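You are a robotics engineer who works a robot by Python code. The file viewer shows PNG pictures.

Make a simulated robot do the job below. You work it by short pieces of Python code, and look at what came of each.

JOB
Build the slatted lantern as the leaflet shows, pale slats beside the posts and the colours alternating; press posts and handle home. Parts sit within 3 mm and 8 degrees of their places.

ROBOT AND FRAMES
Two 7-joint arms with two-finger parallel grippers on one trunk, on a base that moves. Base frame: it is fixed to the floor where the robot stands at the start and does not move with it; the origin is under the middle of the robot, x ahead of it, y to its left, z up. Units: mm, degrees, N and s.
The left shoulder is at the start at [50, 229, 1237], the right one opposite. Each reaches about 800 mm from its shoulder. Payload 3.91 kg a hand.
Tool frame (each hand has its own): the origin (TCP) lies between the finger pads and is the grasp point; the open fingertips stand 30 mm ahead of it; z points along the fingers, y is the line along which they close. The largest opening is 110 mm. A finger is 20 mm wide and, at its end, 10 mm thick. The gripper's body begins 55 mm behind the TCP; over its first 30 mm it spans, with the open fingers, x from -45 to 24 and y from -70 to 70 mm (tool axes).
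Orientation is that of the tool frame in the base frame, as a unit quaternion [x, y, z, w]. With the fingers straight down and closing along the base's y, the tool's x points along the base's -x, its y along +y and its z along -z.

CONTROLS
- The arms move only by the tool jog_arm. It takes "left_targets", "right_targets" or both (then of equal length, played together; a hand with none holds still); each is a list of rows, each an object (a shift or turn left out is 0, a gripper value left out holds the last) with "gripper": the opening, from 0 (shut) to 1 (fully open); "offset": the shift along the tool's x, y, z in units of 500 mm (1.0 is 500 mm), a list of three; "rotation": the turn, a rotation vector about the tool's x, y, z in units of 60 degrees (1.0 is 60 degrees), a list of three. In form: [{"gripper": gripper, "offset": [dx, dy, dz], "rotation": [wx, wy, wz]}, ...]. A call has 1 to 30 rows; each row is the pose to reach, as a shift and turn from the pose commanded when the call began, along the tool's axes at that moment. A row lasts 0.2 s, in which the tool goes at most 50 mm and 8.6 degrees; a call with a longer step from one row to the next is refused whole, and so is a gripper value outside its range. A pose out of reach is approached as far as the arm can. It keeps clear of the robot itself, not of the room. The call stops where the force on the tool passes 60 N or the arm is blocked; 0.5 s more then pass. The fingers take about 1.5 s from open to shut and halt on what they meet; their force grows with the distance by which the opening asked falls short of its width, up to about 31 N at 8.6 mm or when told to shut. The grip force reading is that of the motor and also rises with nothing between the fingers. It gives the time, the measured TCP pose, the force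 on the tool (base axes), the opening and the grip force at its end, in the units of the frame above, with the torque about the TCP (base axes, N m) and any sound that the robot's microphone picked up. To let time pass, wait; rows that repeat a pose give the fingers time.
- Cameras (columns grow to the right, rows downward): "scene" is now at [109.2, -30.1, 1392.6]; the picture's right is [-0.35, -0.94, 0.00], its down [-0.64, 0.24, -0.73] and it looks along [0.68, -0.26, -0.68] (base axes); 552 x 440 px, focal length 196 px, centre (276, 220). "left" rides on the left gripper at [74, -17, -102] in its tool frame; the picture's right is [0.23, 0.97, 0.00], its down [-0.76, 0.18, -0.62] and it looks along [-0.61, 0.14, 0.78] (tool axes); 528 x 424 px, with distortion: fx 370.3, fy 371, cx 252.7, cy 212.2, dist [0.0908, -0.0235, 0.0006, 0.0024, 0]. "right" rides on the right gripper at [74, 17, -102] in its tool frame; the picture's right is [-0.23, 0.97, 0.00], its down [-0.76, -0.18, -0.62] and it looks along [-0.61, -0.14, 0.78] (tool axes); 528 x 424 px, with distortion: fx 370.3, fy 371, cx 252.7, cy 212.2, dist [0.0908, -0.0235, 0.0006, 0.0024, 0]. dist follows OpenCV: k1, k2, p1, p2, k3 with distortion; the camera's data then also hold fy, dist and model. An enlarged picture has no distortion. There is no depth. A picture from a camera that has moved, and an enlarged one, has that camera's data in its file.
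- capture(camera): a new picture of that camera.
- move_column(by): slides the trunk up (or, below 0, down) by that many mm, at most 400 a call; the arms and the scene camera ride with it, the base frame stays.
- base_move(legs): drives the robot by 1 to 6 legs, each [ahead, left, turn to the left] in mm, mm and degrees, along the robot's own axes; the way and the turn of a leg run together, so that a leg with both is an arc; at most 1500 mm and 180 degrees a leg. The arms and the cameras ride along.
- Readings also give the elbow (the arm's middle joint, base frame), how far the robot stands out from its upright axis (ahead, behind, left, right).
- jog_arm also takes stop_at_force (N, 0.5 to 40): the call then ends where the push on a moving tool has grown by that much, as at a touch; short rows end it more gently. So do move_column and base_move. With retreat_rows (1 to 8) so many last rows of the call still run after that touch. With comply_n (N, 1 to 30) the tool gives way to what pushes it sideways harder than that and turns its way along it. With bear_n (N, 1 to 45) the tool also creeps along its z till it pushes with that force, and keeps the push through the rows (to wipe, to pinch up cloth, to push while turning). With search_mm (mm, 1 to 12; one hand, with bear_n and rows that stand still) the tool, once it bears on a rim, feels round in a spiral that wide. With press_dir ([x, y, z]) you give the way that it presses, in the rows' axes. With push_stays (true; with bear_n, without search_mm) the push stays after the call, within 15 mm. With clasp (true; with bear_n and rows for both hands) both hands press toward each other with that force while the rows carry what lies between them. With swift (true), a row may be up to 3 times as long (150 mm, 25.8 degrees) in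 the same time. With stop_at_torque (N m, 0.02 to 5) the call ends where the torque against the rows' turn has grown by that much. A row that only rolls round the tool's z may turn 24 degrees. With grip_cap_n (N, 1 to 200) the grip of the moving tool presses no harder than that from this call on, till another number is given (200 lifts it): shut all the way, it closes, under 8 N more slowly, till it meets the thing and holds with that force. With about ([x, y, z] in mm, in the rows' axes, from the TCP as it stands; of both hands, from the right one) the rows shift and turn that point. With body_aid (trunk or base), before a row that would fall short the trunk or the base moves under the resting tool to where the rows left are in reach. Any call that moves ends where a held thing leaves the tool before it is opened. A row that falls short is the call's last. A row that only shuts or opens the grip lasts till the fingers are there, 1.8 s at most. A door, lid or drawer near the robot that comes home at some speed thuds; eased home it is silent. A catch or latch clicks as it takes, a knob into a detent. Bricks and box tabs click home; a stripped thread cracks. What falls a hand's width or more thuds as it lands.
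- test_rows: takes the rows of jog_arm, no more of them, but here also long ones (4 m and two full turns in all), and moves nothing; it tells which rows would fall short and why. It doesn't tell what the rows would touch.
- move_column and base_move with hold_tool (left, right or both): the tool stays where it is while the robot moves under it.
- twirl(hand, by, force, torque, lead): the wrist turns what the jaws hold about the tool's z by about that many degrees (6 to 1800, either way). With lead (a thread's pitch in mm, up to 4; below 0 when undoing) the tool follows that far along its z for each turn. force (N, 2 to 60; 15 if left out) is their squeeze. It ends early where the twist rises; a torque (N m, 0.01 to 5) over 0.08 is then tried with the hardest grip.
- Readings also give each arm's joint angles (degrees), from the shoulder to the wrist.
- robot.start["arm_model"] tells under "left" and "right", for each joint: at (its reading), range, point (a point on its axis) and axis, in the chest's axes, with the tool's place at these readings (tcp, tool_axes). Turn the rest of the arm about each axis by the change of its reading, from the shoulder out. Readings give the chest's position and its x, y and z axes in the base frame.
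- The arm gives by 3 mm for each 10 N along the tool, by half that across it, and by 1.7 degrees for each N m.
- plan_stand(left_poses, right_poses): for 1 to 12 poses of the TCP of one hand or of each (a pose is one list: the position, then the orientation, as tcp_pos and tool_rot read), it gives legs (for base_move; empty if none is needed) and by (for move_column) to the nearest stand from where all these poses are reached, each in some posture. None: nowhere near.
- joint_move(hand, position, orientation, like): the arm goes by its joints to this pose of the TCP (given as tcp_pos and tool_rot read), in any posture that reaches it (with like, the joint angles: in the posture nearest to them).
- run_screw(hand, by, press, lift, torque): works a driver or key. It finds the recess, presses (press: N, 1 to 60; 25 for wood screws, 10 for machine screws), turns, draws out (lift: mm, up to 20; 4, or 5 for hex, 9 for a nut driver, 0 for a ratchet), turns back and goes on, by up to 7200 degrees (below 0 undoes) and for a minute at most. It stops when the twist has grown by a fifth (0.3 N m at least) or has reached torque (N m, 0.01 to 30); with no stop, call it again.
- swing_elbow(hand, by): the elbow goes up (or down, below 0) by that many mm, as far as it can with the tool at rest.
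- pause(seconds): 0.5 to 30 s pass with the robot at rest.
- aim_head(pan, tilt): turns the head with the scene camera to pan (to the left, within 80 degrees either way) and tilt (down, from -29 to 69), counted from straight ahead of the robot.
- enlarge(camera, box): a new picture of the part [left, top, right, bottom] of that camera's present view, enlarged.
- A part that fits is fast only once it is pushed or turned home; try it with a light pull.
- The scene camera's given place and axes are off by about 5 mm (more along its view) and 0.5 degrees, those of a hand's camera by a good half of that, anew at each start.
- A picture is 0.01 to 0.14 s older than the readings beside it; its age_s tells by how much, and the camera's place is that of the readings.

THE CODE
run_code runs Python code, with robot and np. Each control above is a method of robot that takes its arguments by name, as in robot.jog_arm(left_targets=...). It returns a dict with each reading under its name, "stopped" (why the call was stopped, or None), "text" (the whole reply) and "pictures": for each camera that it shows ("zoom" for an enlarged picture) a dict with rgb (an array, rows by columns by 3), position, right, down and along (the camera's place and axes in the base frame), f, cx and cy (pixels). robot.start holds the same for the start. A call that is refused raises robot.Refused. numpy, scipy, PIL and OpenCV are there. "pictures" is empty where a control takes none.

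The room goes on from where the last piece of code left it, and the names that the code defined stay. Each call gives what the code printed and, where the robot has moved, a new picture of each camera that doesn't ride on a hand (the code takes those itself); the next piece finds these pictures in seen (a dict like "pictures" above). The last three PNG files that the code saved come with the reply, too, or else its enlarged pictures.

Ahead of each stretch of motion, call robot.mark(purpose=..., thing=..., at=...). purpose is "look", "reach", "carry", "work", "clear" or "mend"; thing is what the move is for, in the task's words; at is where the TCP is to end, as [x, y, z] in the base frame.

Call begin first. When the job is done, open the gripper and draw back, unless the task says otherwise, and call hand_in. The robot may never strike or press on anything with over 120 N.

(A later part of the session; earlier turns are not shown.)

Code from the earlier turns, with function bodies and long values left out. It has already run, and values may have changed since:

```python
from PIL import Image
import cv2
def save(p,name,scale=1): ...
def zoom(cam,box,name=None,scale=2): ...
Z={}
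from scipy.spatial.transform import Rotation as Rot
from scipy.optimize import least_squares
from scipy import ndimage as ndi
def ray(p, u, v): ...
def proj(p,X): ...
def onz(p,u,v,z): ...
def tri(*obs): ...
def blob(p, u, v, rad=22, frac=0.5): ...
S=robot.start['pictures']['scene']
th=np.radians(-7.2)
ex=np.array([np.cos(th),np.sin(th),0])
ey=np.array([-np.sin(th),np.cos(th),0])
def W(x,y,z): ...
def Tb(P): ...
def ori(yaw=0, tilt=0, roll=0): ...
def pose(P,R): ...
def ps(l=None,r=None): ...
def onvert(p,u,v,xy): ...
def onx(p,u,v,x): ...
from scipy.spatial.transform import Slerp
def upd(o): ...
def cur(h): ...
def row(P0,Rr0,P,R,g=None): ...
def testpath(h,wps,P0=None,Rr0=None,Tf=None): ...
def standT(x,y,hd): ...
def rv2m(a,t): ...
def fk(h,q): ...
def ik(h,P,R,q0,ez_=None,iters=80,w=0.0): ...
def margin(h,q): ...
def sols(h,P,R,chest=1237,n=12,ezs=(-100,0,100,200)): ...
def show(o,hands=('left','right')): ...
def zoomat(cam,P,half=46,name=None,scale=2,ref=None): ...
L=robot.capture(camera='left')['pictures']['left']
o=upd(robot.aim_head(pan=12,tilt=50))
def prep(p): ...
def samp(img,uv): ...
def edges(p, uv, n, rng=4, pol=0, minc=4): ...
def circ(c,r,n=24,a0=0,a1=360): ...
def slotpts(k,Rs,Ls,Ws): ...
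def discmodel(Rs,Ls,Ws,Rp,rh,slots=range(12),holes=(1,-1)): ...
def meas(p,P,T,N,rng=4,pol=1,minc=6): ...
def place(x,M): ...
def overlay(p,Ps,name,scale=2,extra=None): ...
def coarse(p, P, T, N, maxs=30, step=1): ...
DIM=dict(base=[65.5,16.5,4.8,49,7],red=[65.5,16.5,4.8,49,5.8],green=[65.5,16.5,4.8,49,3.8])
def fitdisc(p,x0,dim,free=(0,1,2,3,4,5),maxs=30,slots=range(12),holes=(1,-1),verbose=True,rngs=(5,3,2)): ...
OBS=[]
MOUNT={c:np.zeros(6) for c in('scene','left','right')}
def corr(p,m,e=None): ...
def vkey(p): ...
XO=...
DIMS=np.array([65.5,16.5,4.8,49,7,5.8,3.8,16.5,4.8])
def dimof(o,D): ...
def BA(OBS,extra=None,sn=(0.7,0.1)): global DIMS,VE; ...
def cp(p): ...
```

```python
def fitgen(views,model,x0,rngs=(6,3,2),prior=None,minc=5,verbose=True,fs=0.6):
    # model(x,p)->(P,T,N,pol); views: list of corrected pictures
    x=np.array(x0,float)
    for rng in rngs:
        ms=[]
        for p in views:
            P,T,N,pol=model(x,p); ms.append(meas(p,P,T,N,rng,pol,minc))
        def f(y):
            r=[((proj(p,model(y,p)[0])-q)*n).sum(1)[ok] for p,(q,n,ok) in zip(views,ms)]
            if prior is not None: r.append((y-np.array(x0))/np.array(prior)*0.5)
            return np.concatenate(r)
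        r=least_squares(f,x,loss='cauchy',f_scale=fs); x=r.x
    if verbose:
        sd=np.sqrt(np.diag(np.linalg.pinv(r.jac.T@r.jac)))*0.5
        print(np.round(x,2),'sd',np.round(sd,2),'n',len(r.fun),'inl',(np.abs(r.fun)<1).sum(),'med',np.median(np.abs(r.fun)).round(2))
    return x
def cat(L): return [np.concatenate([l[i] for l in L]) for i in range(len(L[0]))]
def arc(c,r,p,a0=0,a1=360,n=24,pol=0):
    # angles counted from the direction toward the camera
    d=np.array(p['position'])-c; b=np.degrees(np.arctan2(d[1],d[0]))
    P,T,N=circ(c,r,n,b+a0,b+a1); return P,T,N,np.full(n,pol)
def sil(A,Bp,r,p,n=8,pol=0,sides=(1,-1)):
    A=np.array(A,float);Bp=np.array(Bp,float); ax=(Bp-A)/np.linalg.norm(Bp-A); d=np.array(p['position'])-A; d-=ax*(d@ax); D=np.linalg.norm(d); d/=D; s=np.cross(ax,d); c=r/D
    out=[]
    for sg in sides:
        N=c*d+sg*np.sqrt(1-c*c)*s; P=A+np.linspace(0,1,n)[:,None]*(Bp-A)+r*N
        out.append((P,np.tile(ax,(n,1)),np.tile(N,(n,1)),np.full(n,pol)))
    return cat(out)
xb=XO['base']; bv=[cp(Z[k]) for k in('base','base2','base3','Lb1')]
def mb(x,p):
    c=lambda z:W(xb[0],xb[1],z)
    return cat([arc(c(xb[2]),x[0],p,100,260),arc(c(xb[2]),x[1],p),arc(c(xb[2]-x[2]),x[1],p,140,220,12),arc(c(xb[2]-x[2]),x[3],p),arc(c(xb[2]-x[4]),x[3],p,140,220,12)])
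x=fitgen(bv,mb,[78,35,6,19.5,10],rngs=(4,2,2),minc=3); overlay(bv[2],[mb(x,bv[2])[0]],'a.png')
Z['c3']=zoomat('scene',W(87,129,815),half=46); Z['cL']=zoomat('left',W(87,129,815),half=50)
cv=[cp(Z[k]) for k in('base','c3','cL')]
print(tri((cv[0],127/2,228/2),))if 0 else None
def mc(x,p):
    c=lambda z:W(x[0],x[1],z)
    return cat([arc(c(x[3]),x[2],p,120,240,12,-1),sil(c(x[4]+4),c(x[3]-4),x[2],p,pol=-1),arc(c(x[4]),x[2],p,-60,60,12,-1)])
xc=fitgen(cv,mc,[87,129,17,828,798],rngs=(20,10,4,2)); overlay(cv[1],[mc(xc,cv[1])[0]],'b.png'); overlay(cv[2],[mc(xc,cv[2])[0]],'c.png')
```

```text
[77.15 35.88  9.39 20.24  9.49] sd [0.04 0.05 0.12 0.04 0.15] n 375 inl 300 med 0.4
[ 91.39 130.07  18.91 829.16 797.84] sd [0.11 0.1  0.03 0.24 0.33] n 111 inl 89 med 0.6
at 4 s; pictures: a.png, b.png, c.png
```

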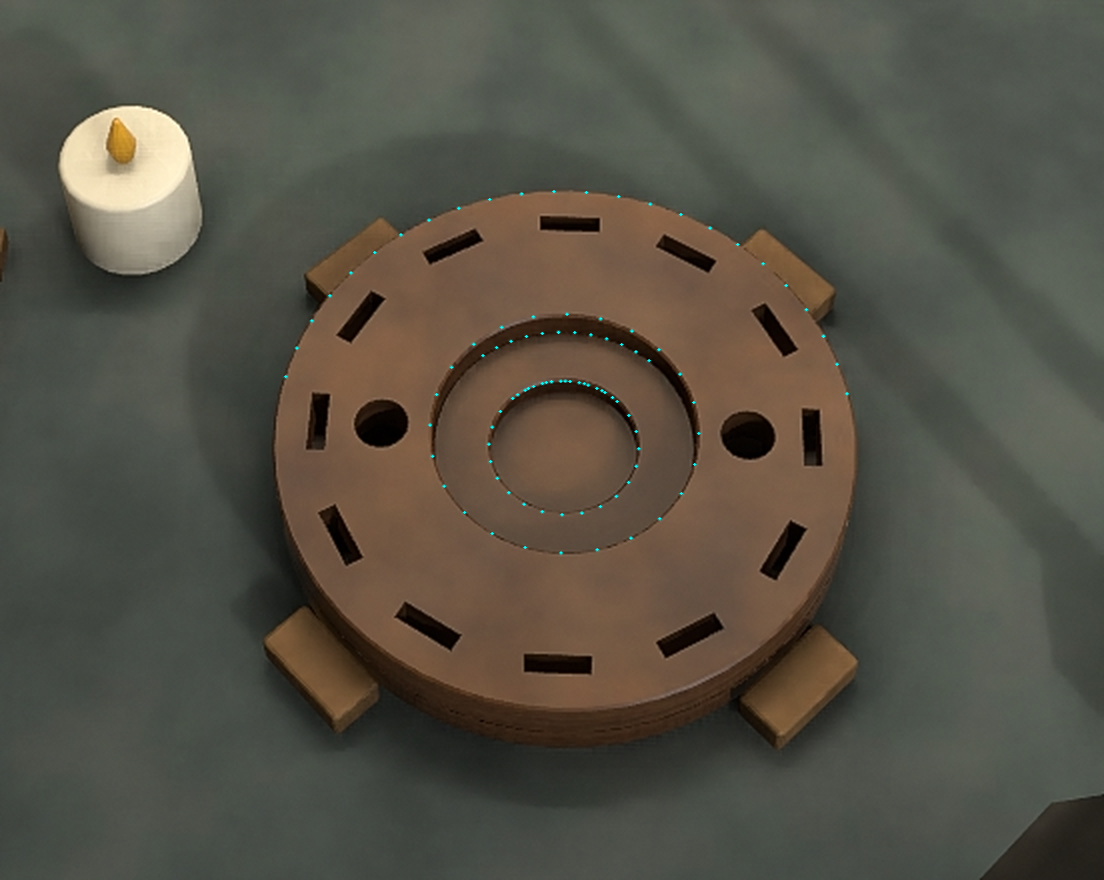

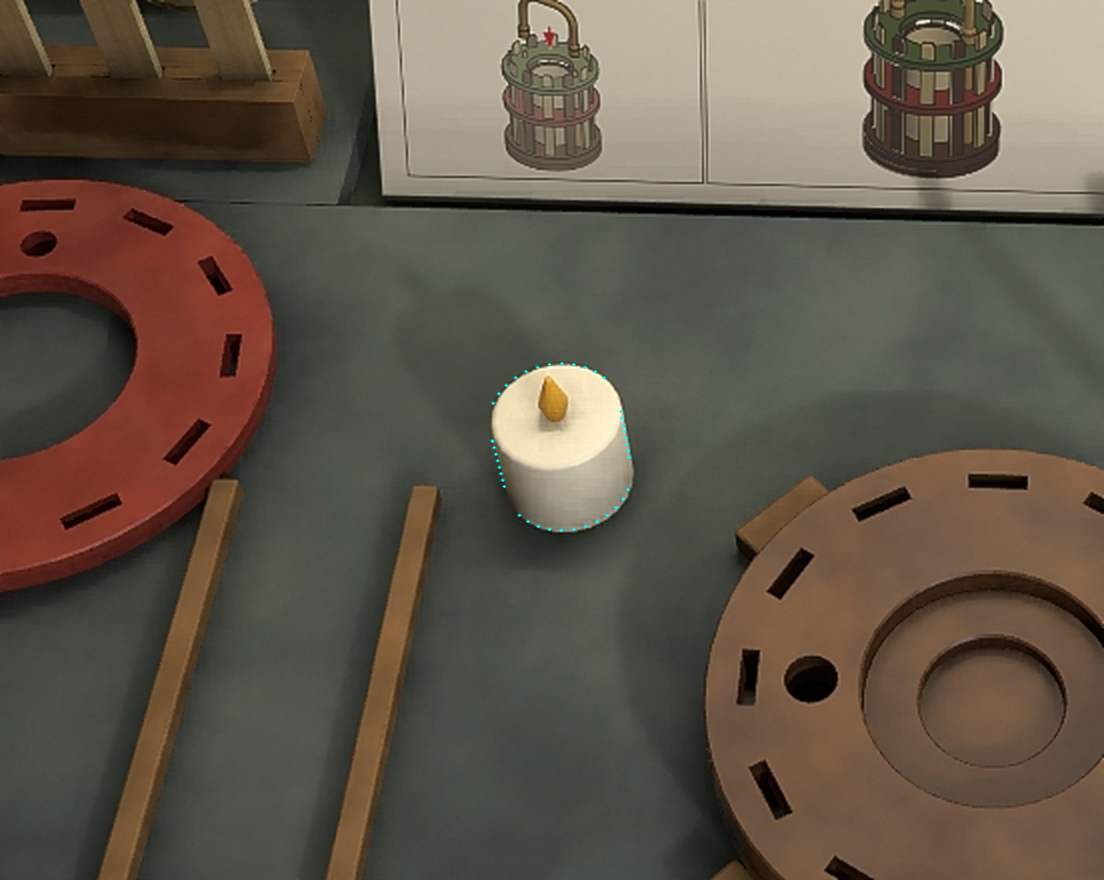

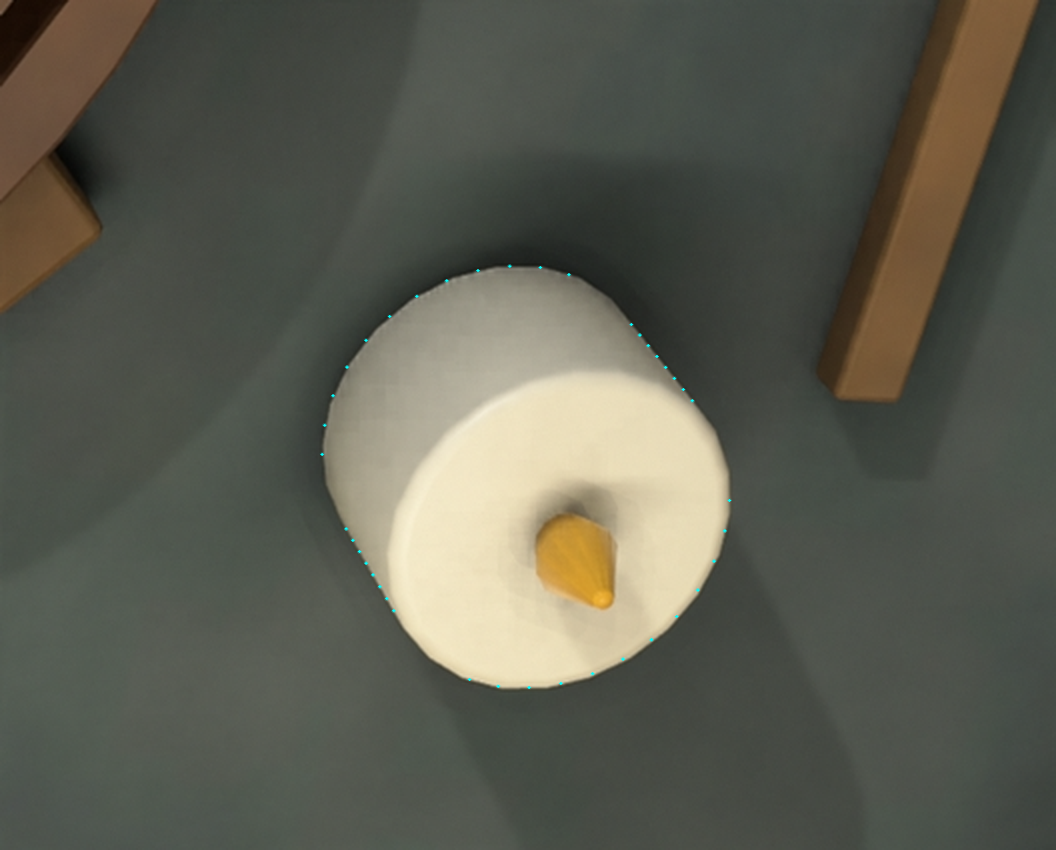

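```python
CMD={h:cur(h) for h in('left','right')}
def mkpath(P0,Rr0,wps,v=45,w=8,blend=40,ease=True,nmin=1):
    Ps=[np.array(P0,float)]+[np.array(x[0],float) for x in wps]; Rs=[Rr0]+[x[1] for x in wps]
    vs=[x[2] if len(x)>2 else v for x in wps]
    cost=[max(np.linalg.norm(Ps[i+1]-Ps[i])/vs[i],np.degrees((Rs[i].inv()*Rs[i+1]).magnitude())/w,1e-3) for i in range(len(wps))]
    S=np.r_[0,np.cumsum(cost)]; sl=Slerp(S,Rot.concatenate(Rs)); PA=np.array(Ps)
    lin=lambda s:np.array([np.interp(s,S,PA[:,k]) for k in range(3)])
    def pos(s):
        for i in range(1,len(Ps)-1):
            l0=np.linalg.norm(Ps[i]-Ps[i-1])+1e-6; l1=np.linalg.norm(Ps[i+1]-Ps[i])+1e-6
            a=min(blend/l0,0.5)*cost[i-1]; b=min(blend/l1,0.5)*cost[i]
            if S[i]-a<s<S[i]+b:
                t=(s-S[i]+a)/(a+b); return (1-t)**2*lin(S[i]-a)+2*t*(1-t)*Ps[i]+t*t*lin(S[i]+b)
        return lin(s)
    n=max(nmin,int(np.ceil(S[-1]+(1.0 if ease and S[-1]>1.5 else 0))))
    while True:
        wt=np.ones(n)
        if ease and n>=3: wt[0]=0.55; wt[-1]=0.45
        ss=np.minimum(np.cumsum(wt)/wt.sum()*S[-1],S[-1]); out=[(pos(s),sl(s)) for s in ss]
        Q=[(Ps[0],Rr0)]+out
        if all(np.linalg.norm(Q[i+1][0]-Q[i][0])<49.5 and np.degrees((Q[i][1].inv()*Q[i+1][1]).magnitude())<8.5 for i in range(n)): return out
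        n+=1
LOG=[]
def run(paths,grips=None,test=True,quiet=False,**kw):
    # paths: {hand: [(P,R),...]}; grips: {hand: width mm or list per row}
    n=max(len(p) for p in paths.values()); args={}; grips=grips or {}
    for h,p in paths.items():
        p=list(p)+[p[-1]]*(n-len(p)); g=grips.get(h)
        g=[g]*n if not isinstance(g,(list,tuple)) else list(g)+[g[-1]]*(n-len(g))
        args[h+'_targets']=[row(*CMD[h],P,R,None if gg is None else gg/110) for (P,R),gg in zip(p,g)]
    if test:
        t=robot.test_rows(**args)['text']
        if 'every row is in reach' not in t: raise RuntimeError(t)
    o=upd(robot.jog_arm(**args,**kw))
    for h,p in paths.items():
        m=cur(h)
        if o['stopped'] or 'bear_n' in kw or 'comply_n' in kw: CMD[h]=m
        else:
            CMD[h]=p[-1]; e=m[0]-p[-1][0]; er=(m[1]*p[-1][1].inv()).as_rotvec(degrees=True); LOG.append((h,e,er))
            if not quiet: print(' err',h,np.array([e@ex,e@ey,e[2]]),er)
    if not quiet: show(o,tuple(paths))
    extra=[l for l in o['text'].split('\n') if not any(l.startswith(k) for k in('time','left_','right_','trunk','robot x','stands','chest','head'))]
    if extra: print(' |',' | '.join(extra))
    return o
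def go(h,wps,g=None,v=45,w=8,blend=40,hold=0,**kw):
    p=mkpath(*CMD[h],wps,v,w,blend); p+= [p[-1]]*hold
    return run({h:p},{h:g},**kw)
def grip(h,wd,**kw): return run({h:[CMD[h]]},{h:wd},test=False,**kw)
def mark(p,t,P): robot.mark(purpose=p,thing=t,at=[float(x) for x in P])
mark('reach','candle',W(91.4,130,842))
o=go('left',[(W(91.4,130,900),ori(0))],g=62)
L=robot.capture(camera='left')['pictures']['left']; save(L,'L.png',1.5)
Z['cL2']=zoomat('left',W(91.4,130,815),half=70,name='a.png')
```

```text
err left [-1.42  0.3  -1.6 ] [-0.11  0.12 -0.37]
t=6.1 stopped=None
 left: T[ 89.98 130.3  898.4 ] F[-0.4 -0.5  0.7] Tq[0.01 0.03 0.03] w=62.1 g=0.0 q=[  95.   37. -125.   92.  -86.   58. -118.] el=[ -45.  347. 1245.]
 | left joints allow a turn about the tool's z of: [50.0, -290.0]
at 7 s; pictures: scene, L.png, a.png
```

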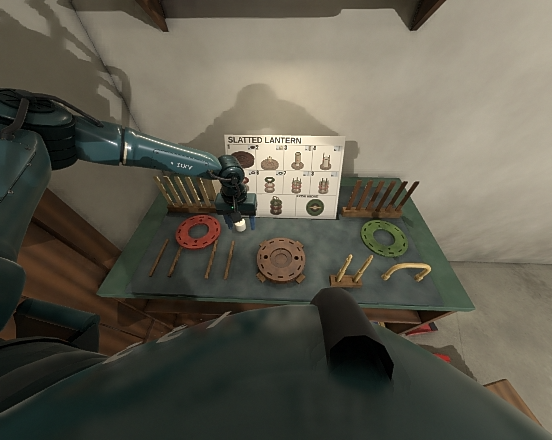

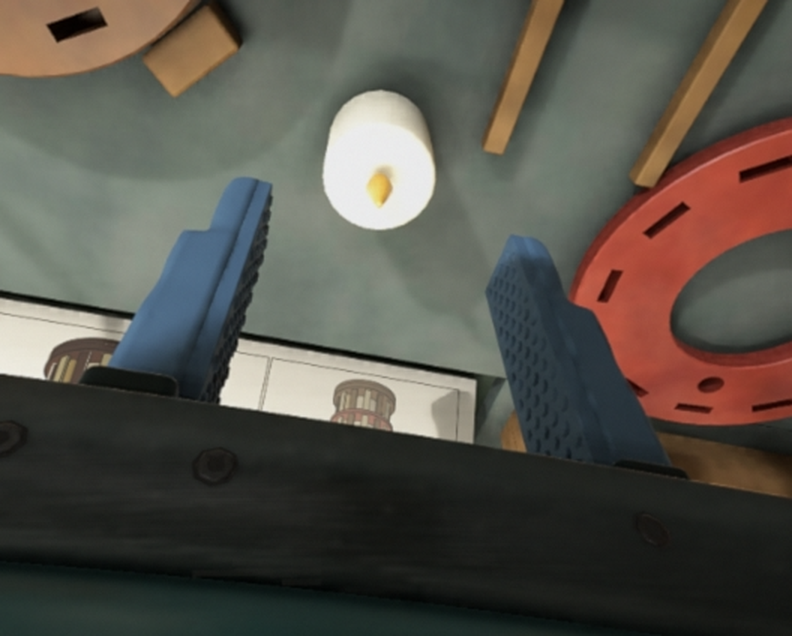

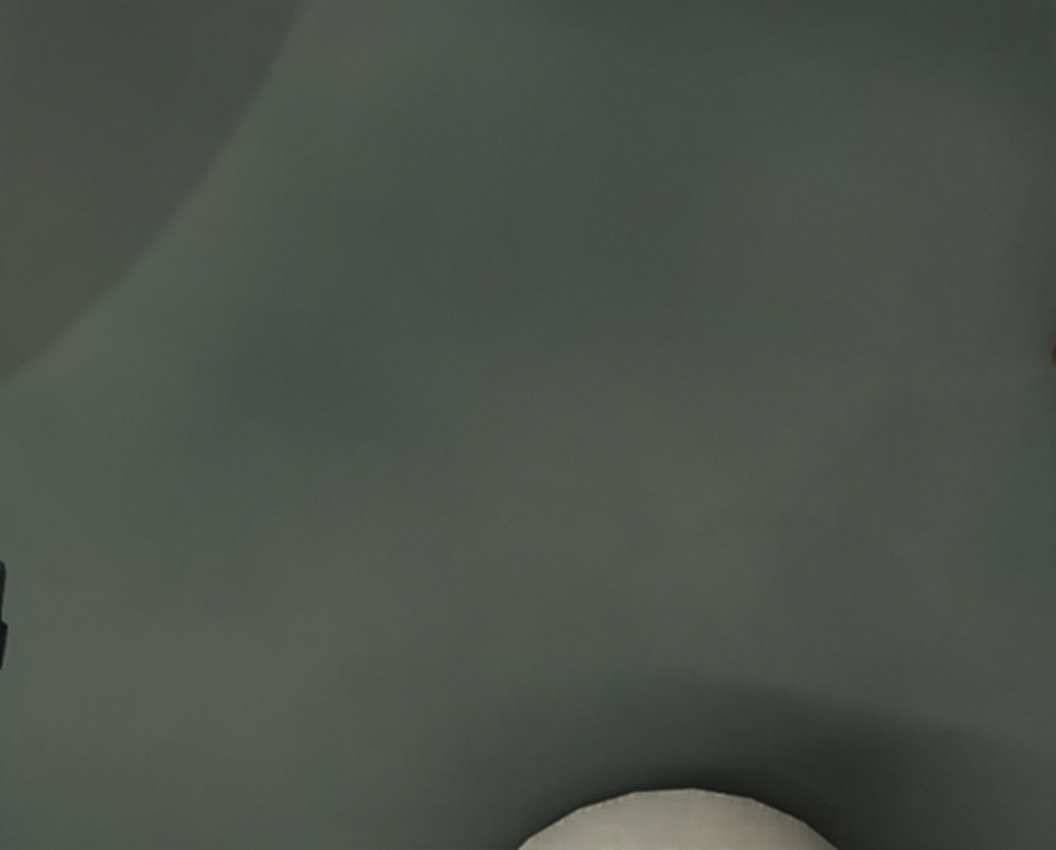

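```python
L=robot.capture(camera='left')['pictures']['left']; save(L,'L.png',1.5)
Z['c4']=zoomat('scene',W(120,130,815),half=46,name='b.png')
Z['cL3']=zoomat('left',W(140,140,815),half=70,name='a.png')
```

```text
at 7 s; pictures: L.png, b.png, a.png
```

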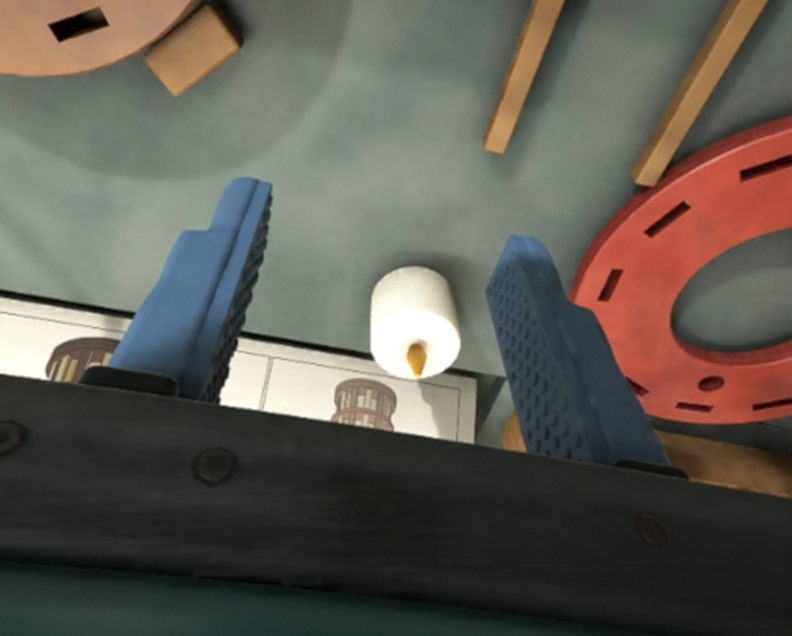

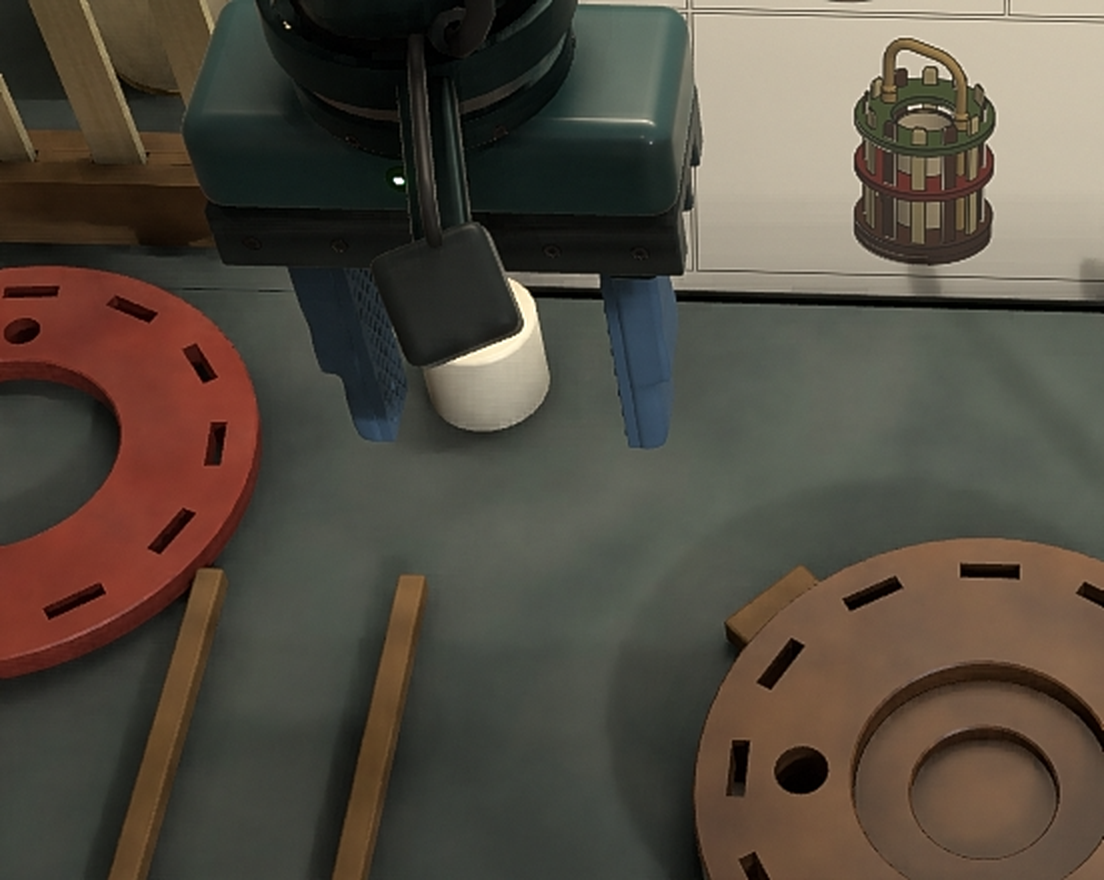

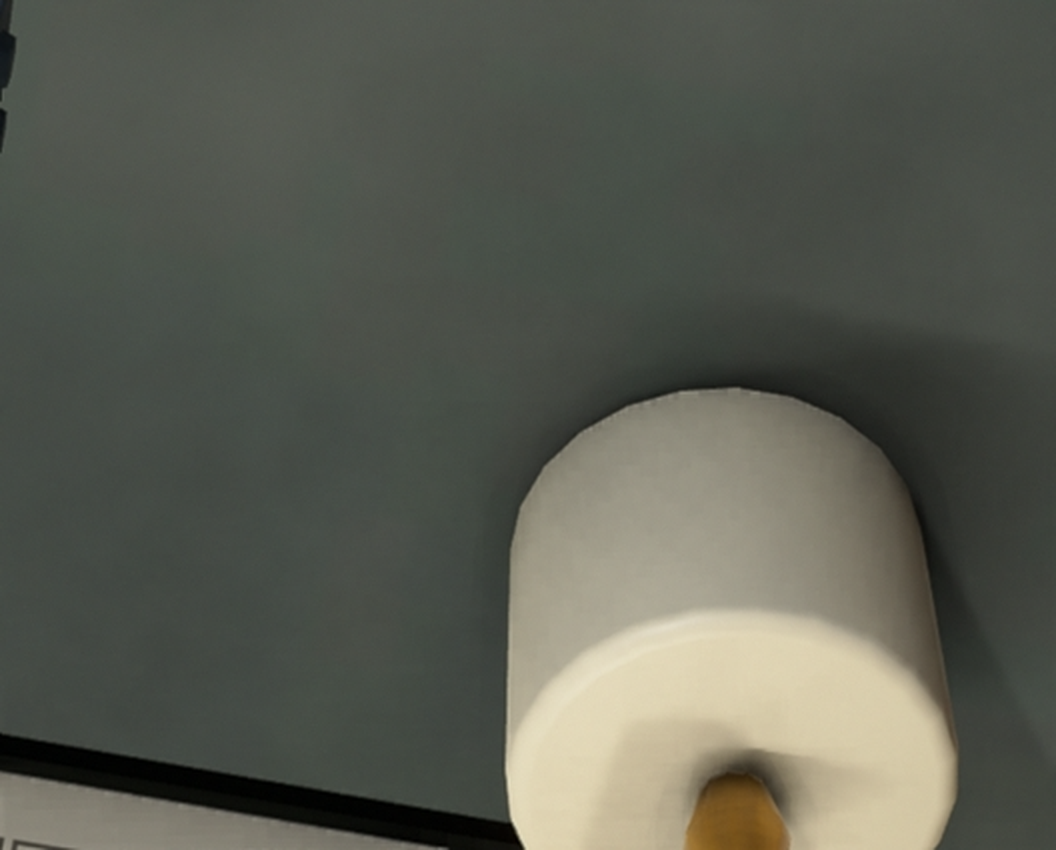

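```python
Z['cL3']=zoomat('left',W(165,158,815),half=60)
v=cp(Z['cL3']); print(Tb(onz(cp(Z['c4']),487/2,375/2,798)))
cv=[cp(Z['c4']),v]
def mc2(x,p):
    c=lambda z:W(x[0],x[1],z)
    if p['cam']=='scene': return arc(c(797.9),18.9,p,-60,60,12,-1)
    return cat([sil(c(802),c(825),18.9,p,pol=-1),arc(c(797.9),18.9,p,-60,60,12,-1)])
x0=Tb(onz(cp(Z['c4']),487/2,377/2,798))[:2]
xc2=fitgen([v],mc2,x0,rngs=(30,15,6,2)); xs=fitgen([cv[0]],mc2,x0,rngs=(10,6,2)); overlay(v,[mc2(xc2,v)[0]],'a.png')
S['cam']='scene'; Z['S2']['cam']='scene'; Z['S3']['cam']='scene'
s1,s2,s3=cp(S),cp(Z['S2']),cp(Z['S3'])
print('TL',*[Tb(t) if i==0 else t for i,t in enumerate(tri((s1,235.3,148.2),(s2,81.5,202),(s3,223.5,135.5)))])
print('TR',*[Tb(t) if i==0 else t for i,t in enumerate(tri((s1,327.3,138.2),(s2,237,166),(s3,346.5,137)))])
print('BL',*[Tb(t) if i==0 else t for i,t in enumerate(tri((s1,246,215.8),(s2,129,288),(s3,229.5,216.5)))])
print('BL zoom',Tb(onz(cp(Z['c3']),384/2,197/2,796)))
print('shelf R end',*[Tb(t) if i==0 else t for i,t in enumerate(tri((s1,428,20),(s2,299,18)))])
print('bracket R low',*[Tb(t) if i==0 else t for i,t in enumerate(tri((s1,355,66),(s2,238,74),(s3,413,31)))])
print('lamp R',*[Tb(t) if i==0 else t for i,t in enumerate(tri((s1,366,35),(s2,220,37)))])
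Z['lf']=zoomat('scene',W(270,200,1050),half=46,name='b.png')
```

```text
[163.89 161.43 798.  ]
[161.   161.78] sd [0.04 0.04] n 28 inl 28 med 0.39
[160.46 159.98] sd [0.15 0.19] n 12 inl 12 med 0.05
TL [ 344.38  204.63 1053.16] [2.91, 2.42, 2.5]
TR [ 417.9  -255.33 1013.49] [9.82, 27.51, 20.87]
BL [201.66 206.25 798.83] [2.74, 3.44, 1.8]
BL zoom [202.48 207.02 796.  ]
shelf R end [ 287.39 -465.13 1424.85] [0.42, 0.42]
bracket R low [ 497.83 -365.   1294.32] [0.66, 0.99, 1.09]
lamp R [ 266.48 -240.35 1390.34] [0.72, 0.72]
at 7 s; pictures: a.png, b.png
```

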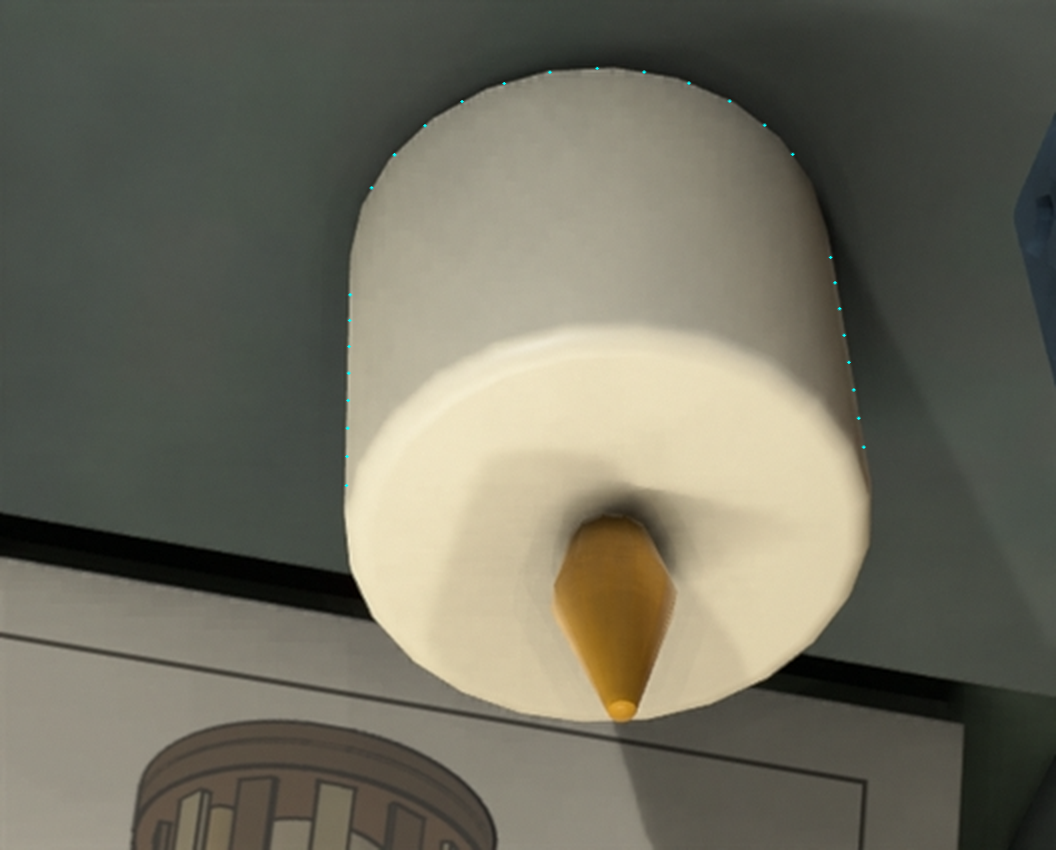

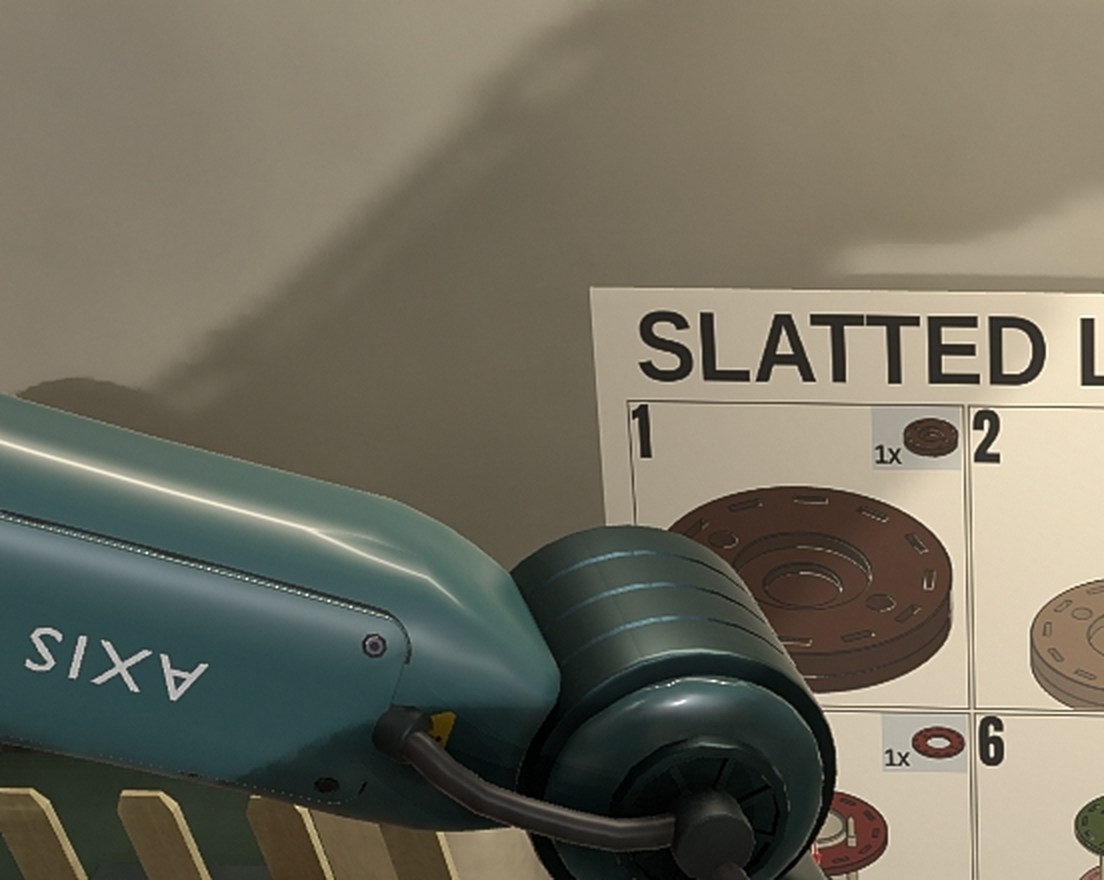

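```python
mark('reach','candle',W(161.5,161.3,842))
o=go('left',[(W(161.5,161.3,888),ori(0)),(W(161.5,161.3,842.5),ori(0),22)],g=56,blend=25)
L=robot.capture(camera='left')['pictures']['left']; save(L,'L.png',1.5)
Z['cL4']=zoomat('left',W(161,161,815),half=100,name='a.png')
v=cp(Z['cL4']); x=fitgen([v],mc2,[161,161.3],rngs=(15,6,2))
```

```text
err left [ 1.47 -0.    0.  ] [-0.11  0.01 -0.02]
t=8.2 stopped=None
 left: T[162.97 161.3  842.5 ] F[-0.7  0.   0.6] Tq[-0.02 -0.03 -0.06] w=56.1 g=0.0 q=[  83.   31. -121.   66.  -80.   56. -137.] el=[ -35.  318. 1194.]
 | left joints allow a turn about the tool's z of: [30.0, -310.0]
[160.82 161.58] sd [0.04 0.04] n 28 inl 27 med 0.43
at 8 s; pictures: scene, L.png, a.png
```

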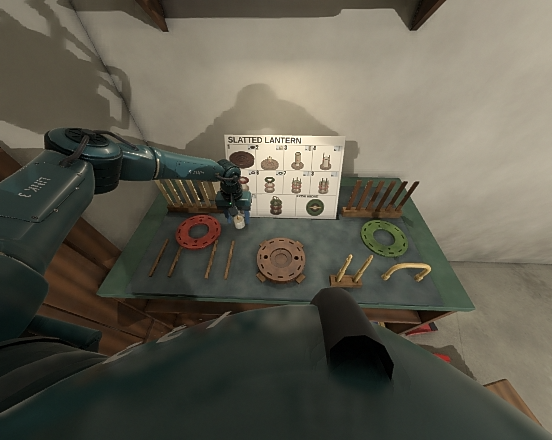

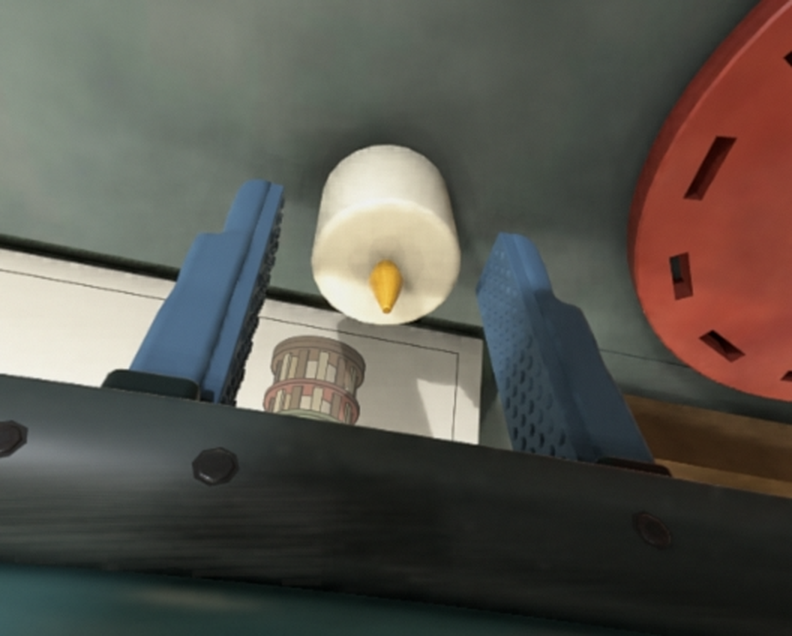

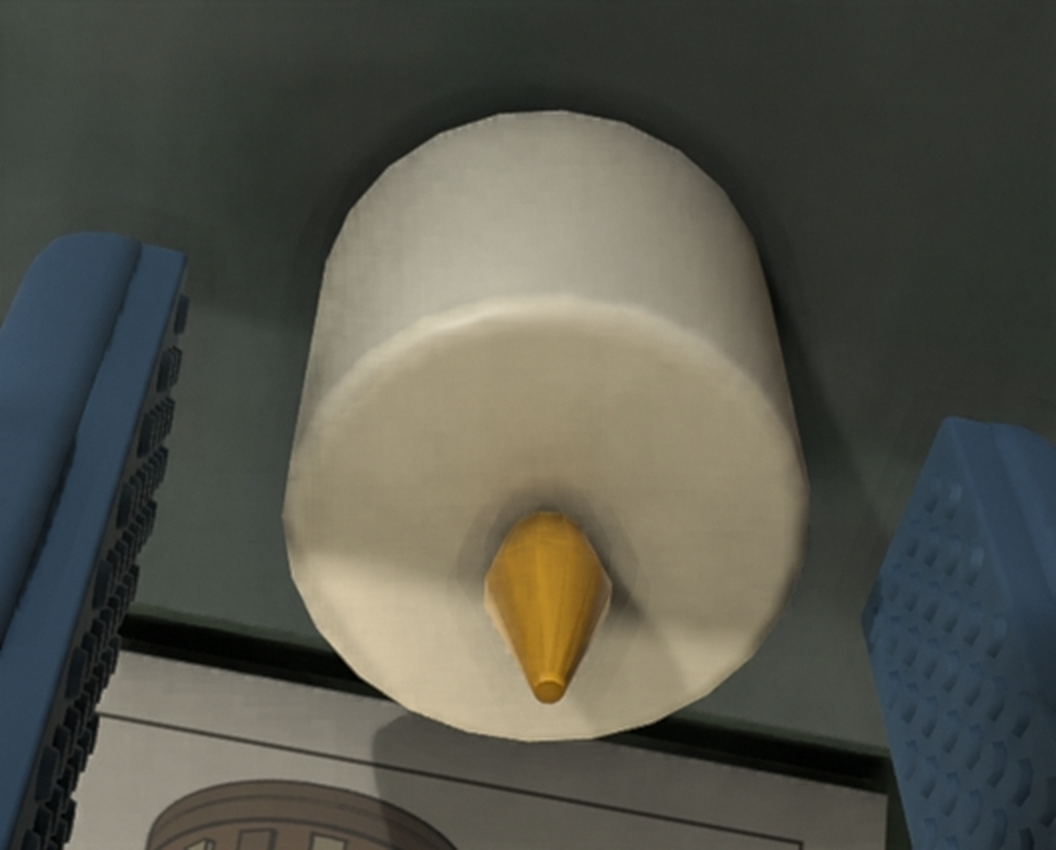

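```python
CAMOFF=dict(left=np.array([74,-17,-102.]),right=np.array([74,17,-102.]))
def totool(p,X): P,R=p['tcp']; return R.inv().apply(np.array(X)-P)
p=Z['cL4']; print('cam in tool',totool(p,p['position']),[p['tcp'][1].inv().apply(p[k]) for k in('right','down','along')]); 
for k in ['Lb1','cL','cL2','cL3']: print(totool(Z[k],Z[k]['position']))
v=cp(p)
def ontool(v,u,vv,ax,val):
    o,d=ray(v,u,vv); o=totool(v,o); d=v['tcp'][1].inv().apply(d); return o+d*(val-o[ax])/d[ax]
print([ontool(v,u/2,w/2,2,30) for u,w in [(186,252),(947,417),(864,625)]])
print([ontool(v,u/2,w/2,1,y) for u,w,y in [(186,252,-28),(947,417,28),(864,625,28)]])
mark('reach','candle',W(161.5,161.3,842))
o=grip('left',0,grip_cap_n=15)
mark('carry','candle',W(12.6,1.8,849))
o=go('left',[(W(161.5,161.3,890),ori(0),30),(W(12.6,1.8,890),ori(0)),(W(12.6,1.8,872),ori(0),20)],blend=25)
L=robot.capture(camera='left')['pictures']['left']; save(L,'L.png',1.5)
Z['Lb2']=zoomat('left',W(12,2,815),half=230,name='a.png')
Z['Lb2c']=zoomat('left',W(12,2,825),half=100,name='b.png')
```

```text
cam in tool [  74.58  -17.72 -102.07] [array([ 0.23,  0.97, -0.  ]), array([-0.76,  0.18, -0.62]), array([-0.61,  0.14,  0.78])]
[  73.87  -18.07 -102.19]
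[  74.29  -16.94 -103.1 ]
[  74.12  -17.1  -104.53]
[  74.02  -17.09 -104.53]
[array([  9.83, -28.65,  30.  ]), array([ 9.48, 30.75, 30.  ]), array([-10.9,  31.1,  30. ])]
[array([ 14.44, -28.  ,  20.75]), array([13.19, 28.  , 22.59]), array([-5.51, 28.  , 21.73])]
 err left [1.46 0.1  0.1 ] [-0.11  0.01 -0.02]
t=9.6 stopped=None
 left: T[162.96 161.4  842.6 ] F[ 0.5  0.1 -0.4] Tq[ 0.01 -0.03  0.01] w=36.2 g=13.6 q=[  83.   31. -121.   66.  -80.   56. -137.] el=[ -37.  317. 1197.]
 left_mean force: [-0.07, 0.11, 0.06]
 right_mean force: [0.15, -0.12, -0.01]
 | left joints allow a turn about the tool's z of: [30.0, -310.0]
 err left [1.07 0.93 0.8 ] [-0.11  0.01 -0.02]
t=11.8 stopped=None
 left: T[ 13.67   2.73 872.8 ] F[ 0.2 -0.1  0.1] Tq[-0.01  0.03  0.02] w=36.5 g=13.5 q=[  91.   19. -123.   96.  -93.   57.  -93.] el=[ -16.  253. 1229.]
 | left joints allow a turn about the tool's z of: [80.0, -260.0]
at 12 s; pictures: scene, L.png, a.png, b.png
```

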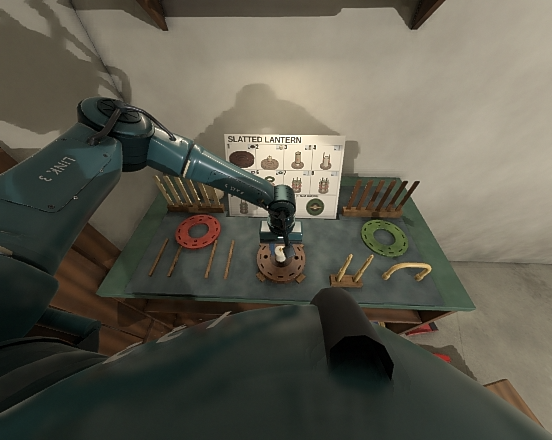

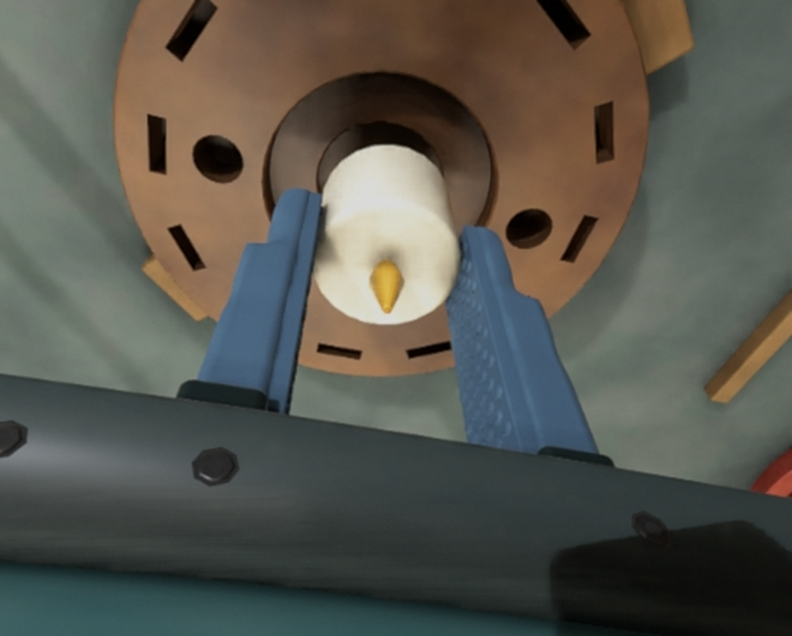

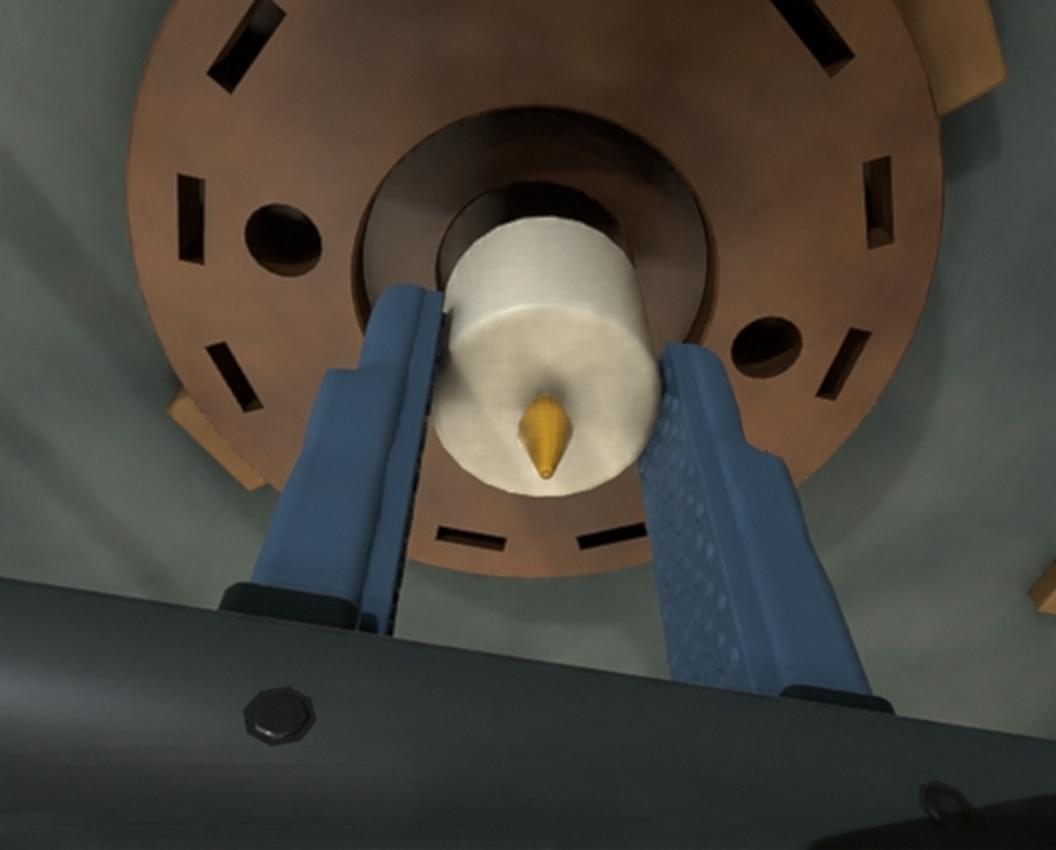

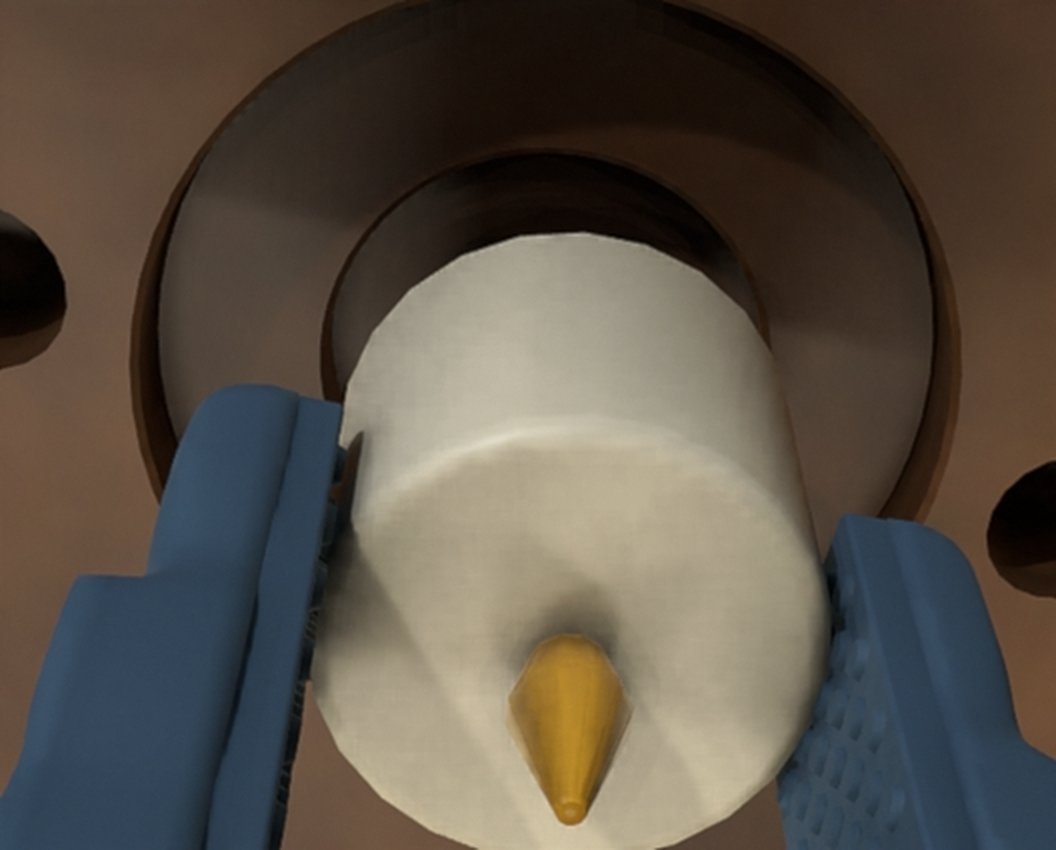

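```python
def camA(p):
    A=np.array([p['right'],p['down'],p['along']],float).T; U,_,Vt=np.linalg.svd(A); return U@Vt
def nomA(h):
    s=-1 if h=='right' else 1
    al=np.array([-0.6083,s*0.1402,0.7812]); al/=np.linalg.norm(al); r=np.array([s*0.1402,0.6083,0]); r/=np.linalg.norm(r); return np.array([r,np.cross(al,r),al]).T
ATOOL={h:nomA(h) for h in('left','right')}
def pictcp(p):
    h=p['cam']; R=Rot.from_matrix(camA(p)@ATOOL[h].T); return np.array(p['position'])-R.apply(CAMOFF[h]),R
for k in ['Lb1','cL','cL3','cL4','Lb2']:
    P,R=pictcp(Z[k]); print(k,Tb(P),(R*ori(0).inv()).as_rotvec(degrees=True),(R*Z[k]['tcp'][1].inv()).as_rotvec(degrees=True))
v=cp(Z['Lb2'])
x,m=fitdisc(v,XO['base'],dimof('base',DIMS),maxs=15,slots=(0,1,2,3,4,5,7,8,9,10,11))
overlay(v,[place(x,discmodel(*dimof('base',DIMS)))[0],m[0][m[2]]],'a.png')
v2=cp(Z['Lb2c'])
def mc3(x,p):
    c=lambda z:W(x[0],x[1],z)
    return cat([sil(c(x[2]+2),c(x[2]+10),18.9,p,n=4,pol=-1),arc(c(x[2]),18.9,p,-60,60,12,-1),arc(c(x[2]+31.3),18.9,p,140,220,10,-1)])
xc3=fitgen([v2],mc3,[12.5,3,828],rngs=(15,6,2),prior=[10,10,0.5]); overlay(v2,[mc3(xc3,v2)[0]],'b.png')
```

```text
Lb1 [  -1.3   -31.32 1149.22] [-0.05 -0.01 -9.45] [ 0.06 -0.02  0.26]
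cL [  -0.77  -32.14 1150.17] [-0.06  0.02 -9.58] [-0.06  0.03  0.13]
cL3 [ 89.95 130.57 900.97] [-0.11  0.09 -0.1 ] [-0.   -0.03  0.27]
cL4 [162.24 160.85 842.51] [-0.06  0.06  0.12] [0.05 0.06 0.15]
Lb2 [ 12.46   3.2  873.81] [-0.14 -0.02  0.12] [-0.02 -0.03  0.15]
[ 12.14   2.5  820.25  -0.39   0.     0.01] n 147 / 194 rms 0.17
[ 11.29   4.1  828.37] sd [0.08 0.04 0.15] n 22 inl 21 med 0.19
at 12 s; pictures: a.png, b.png
```

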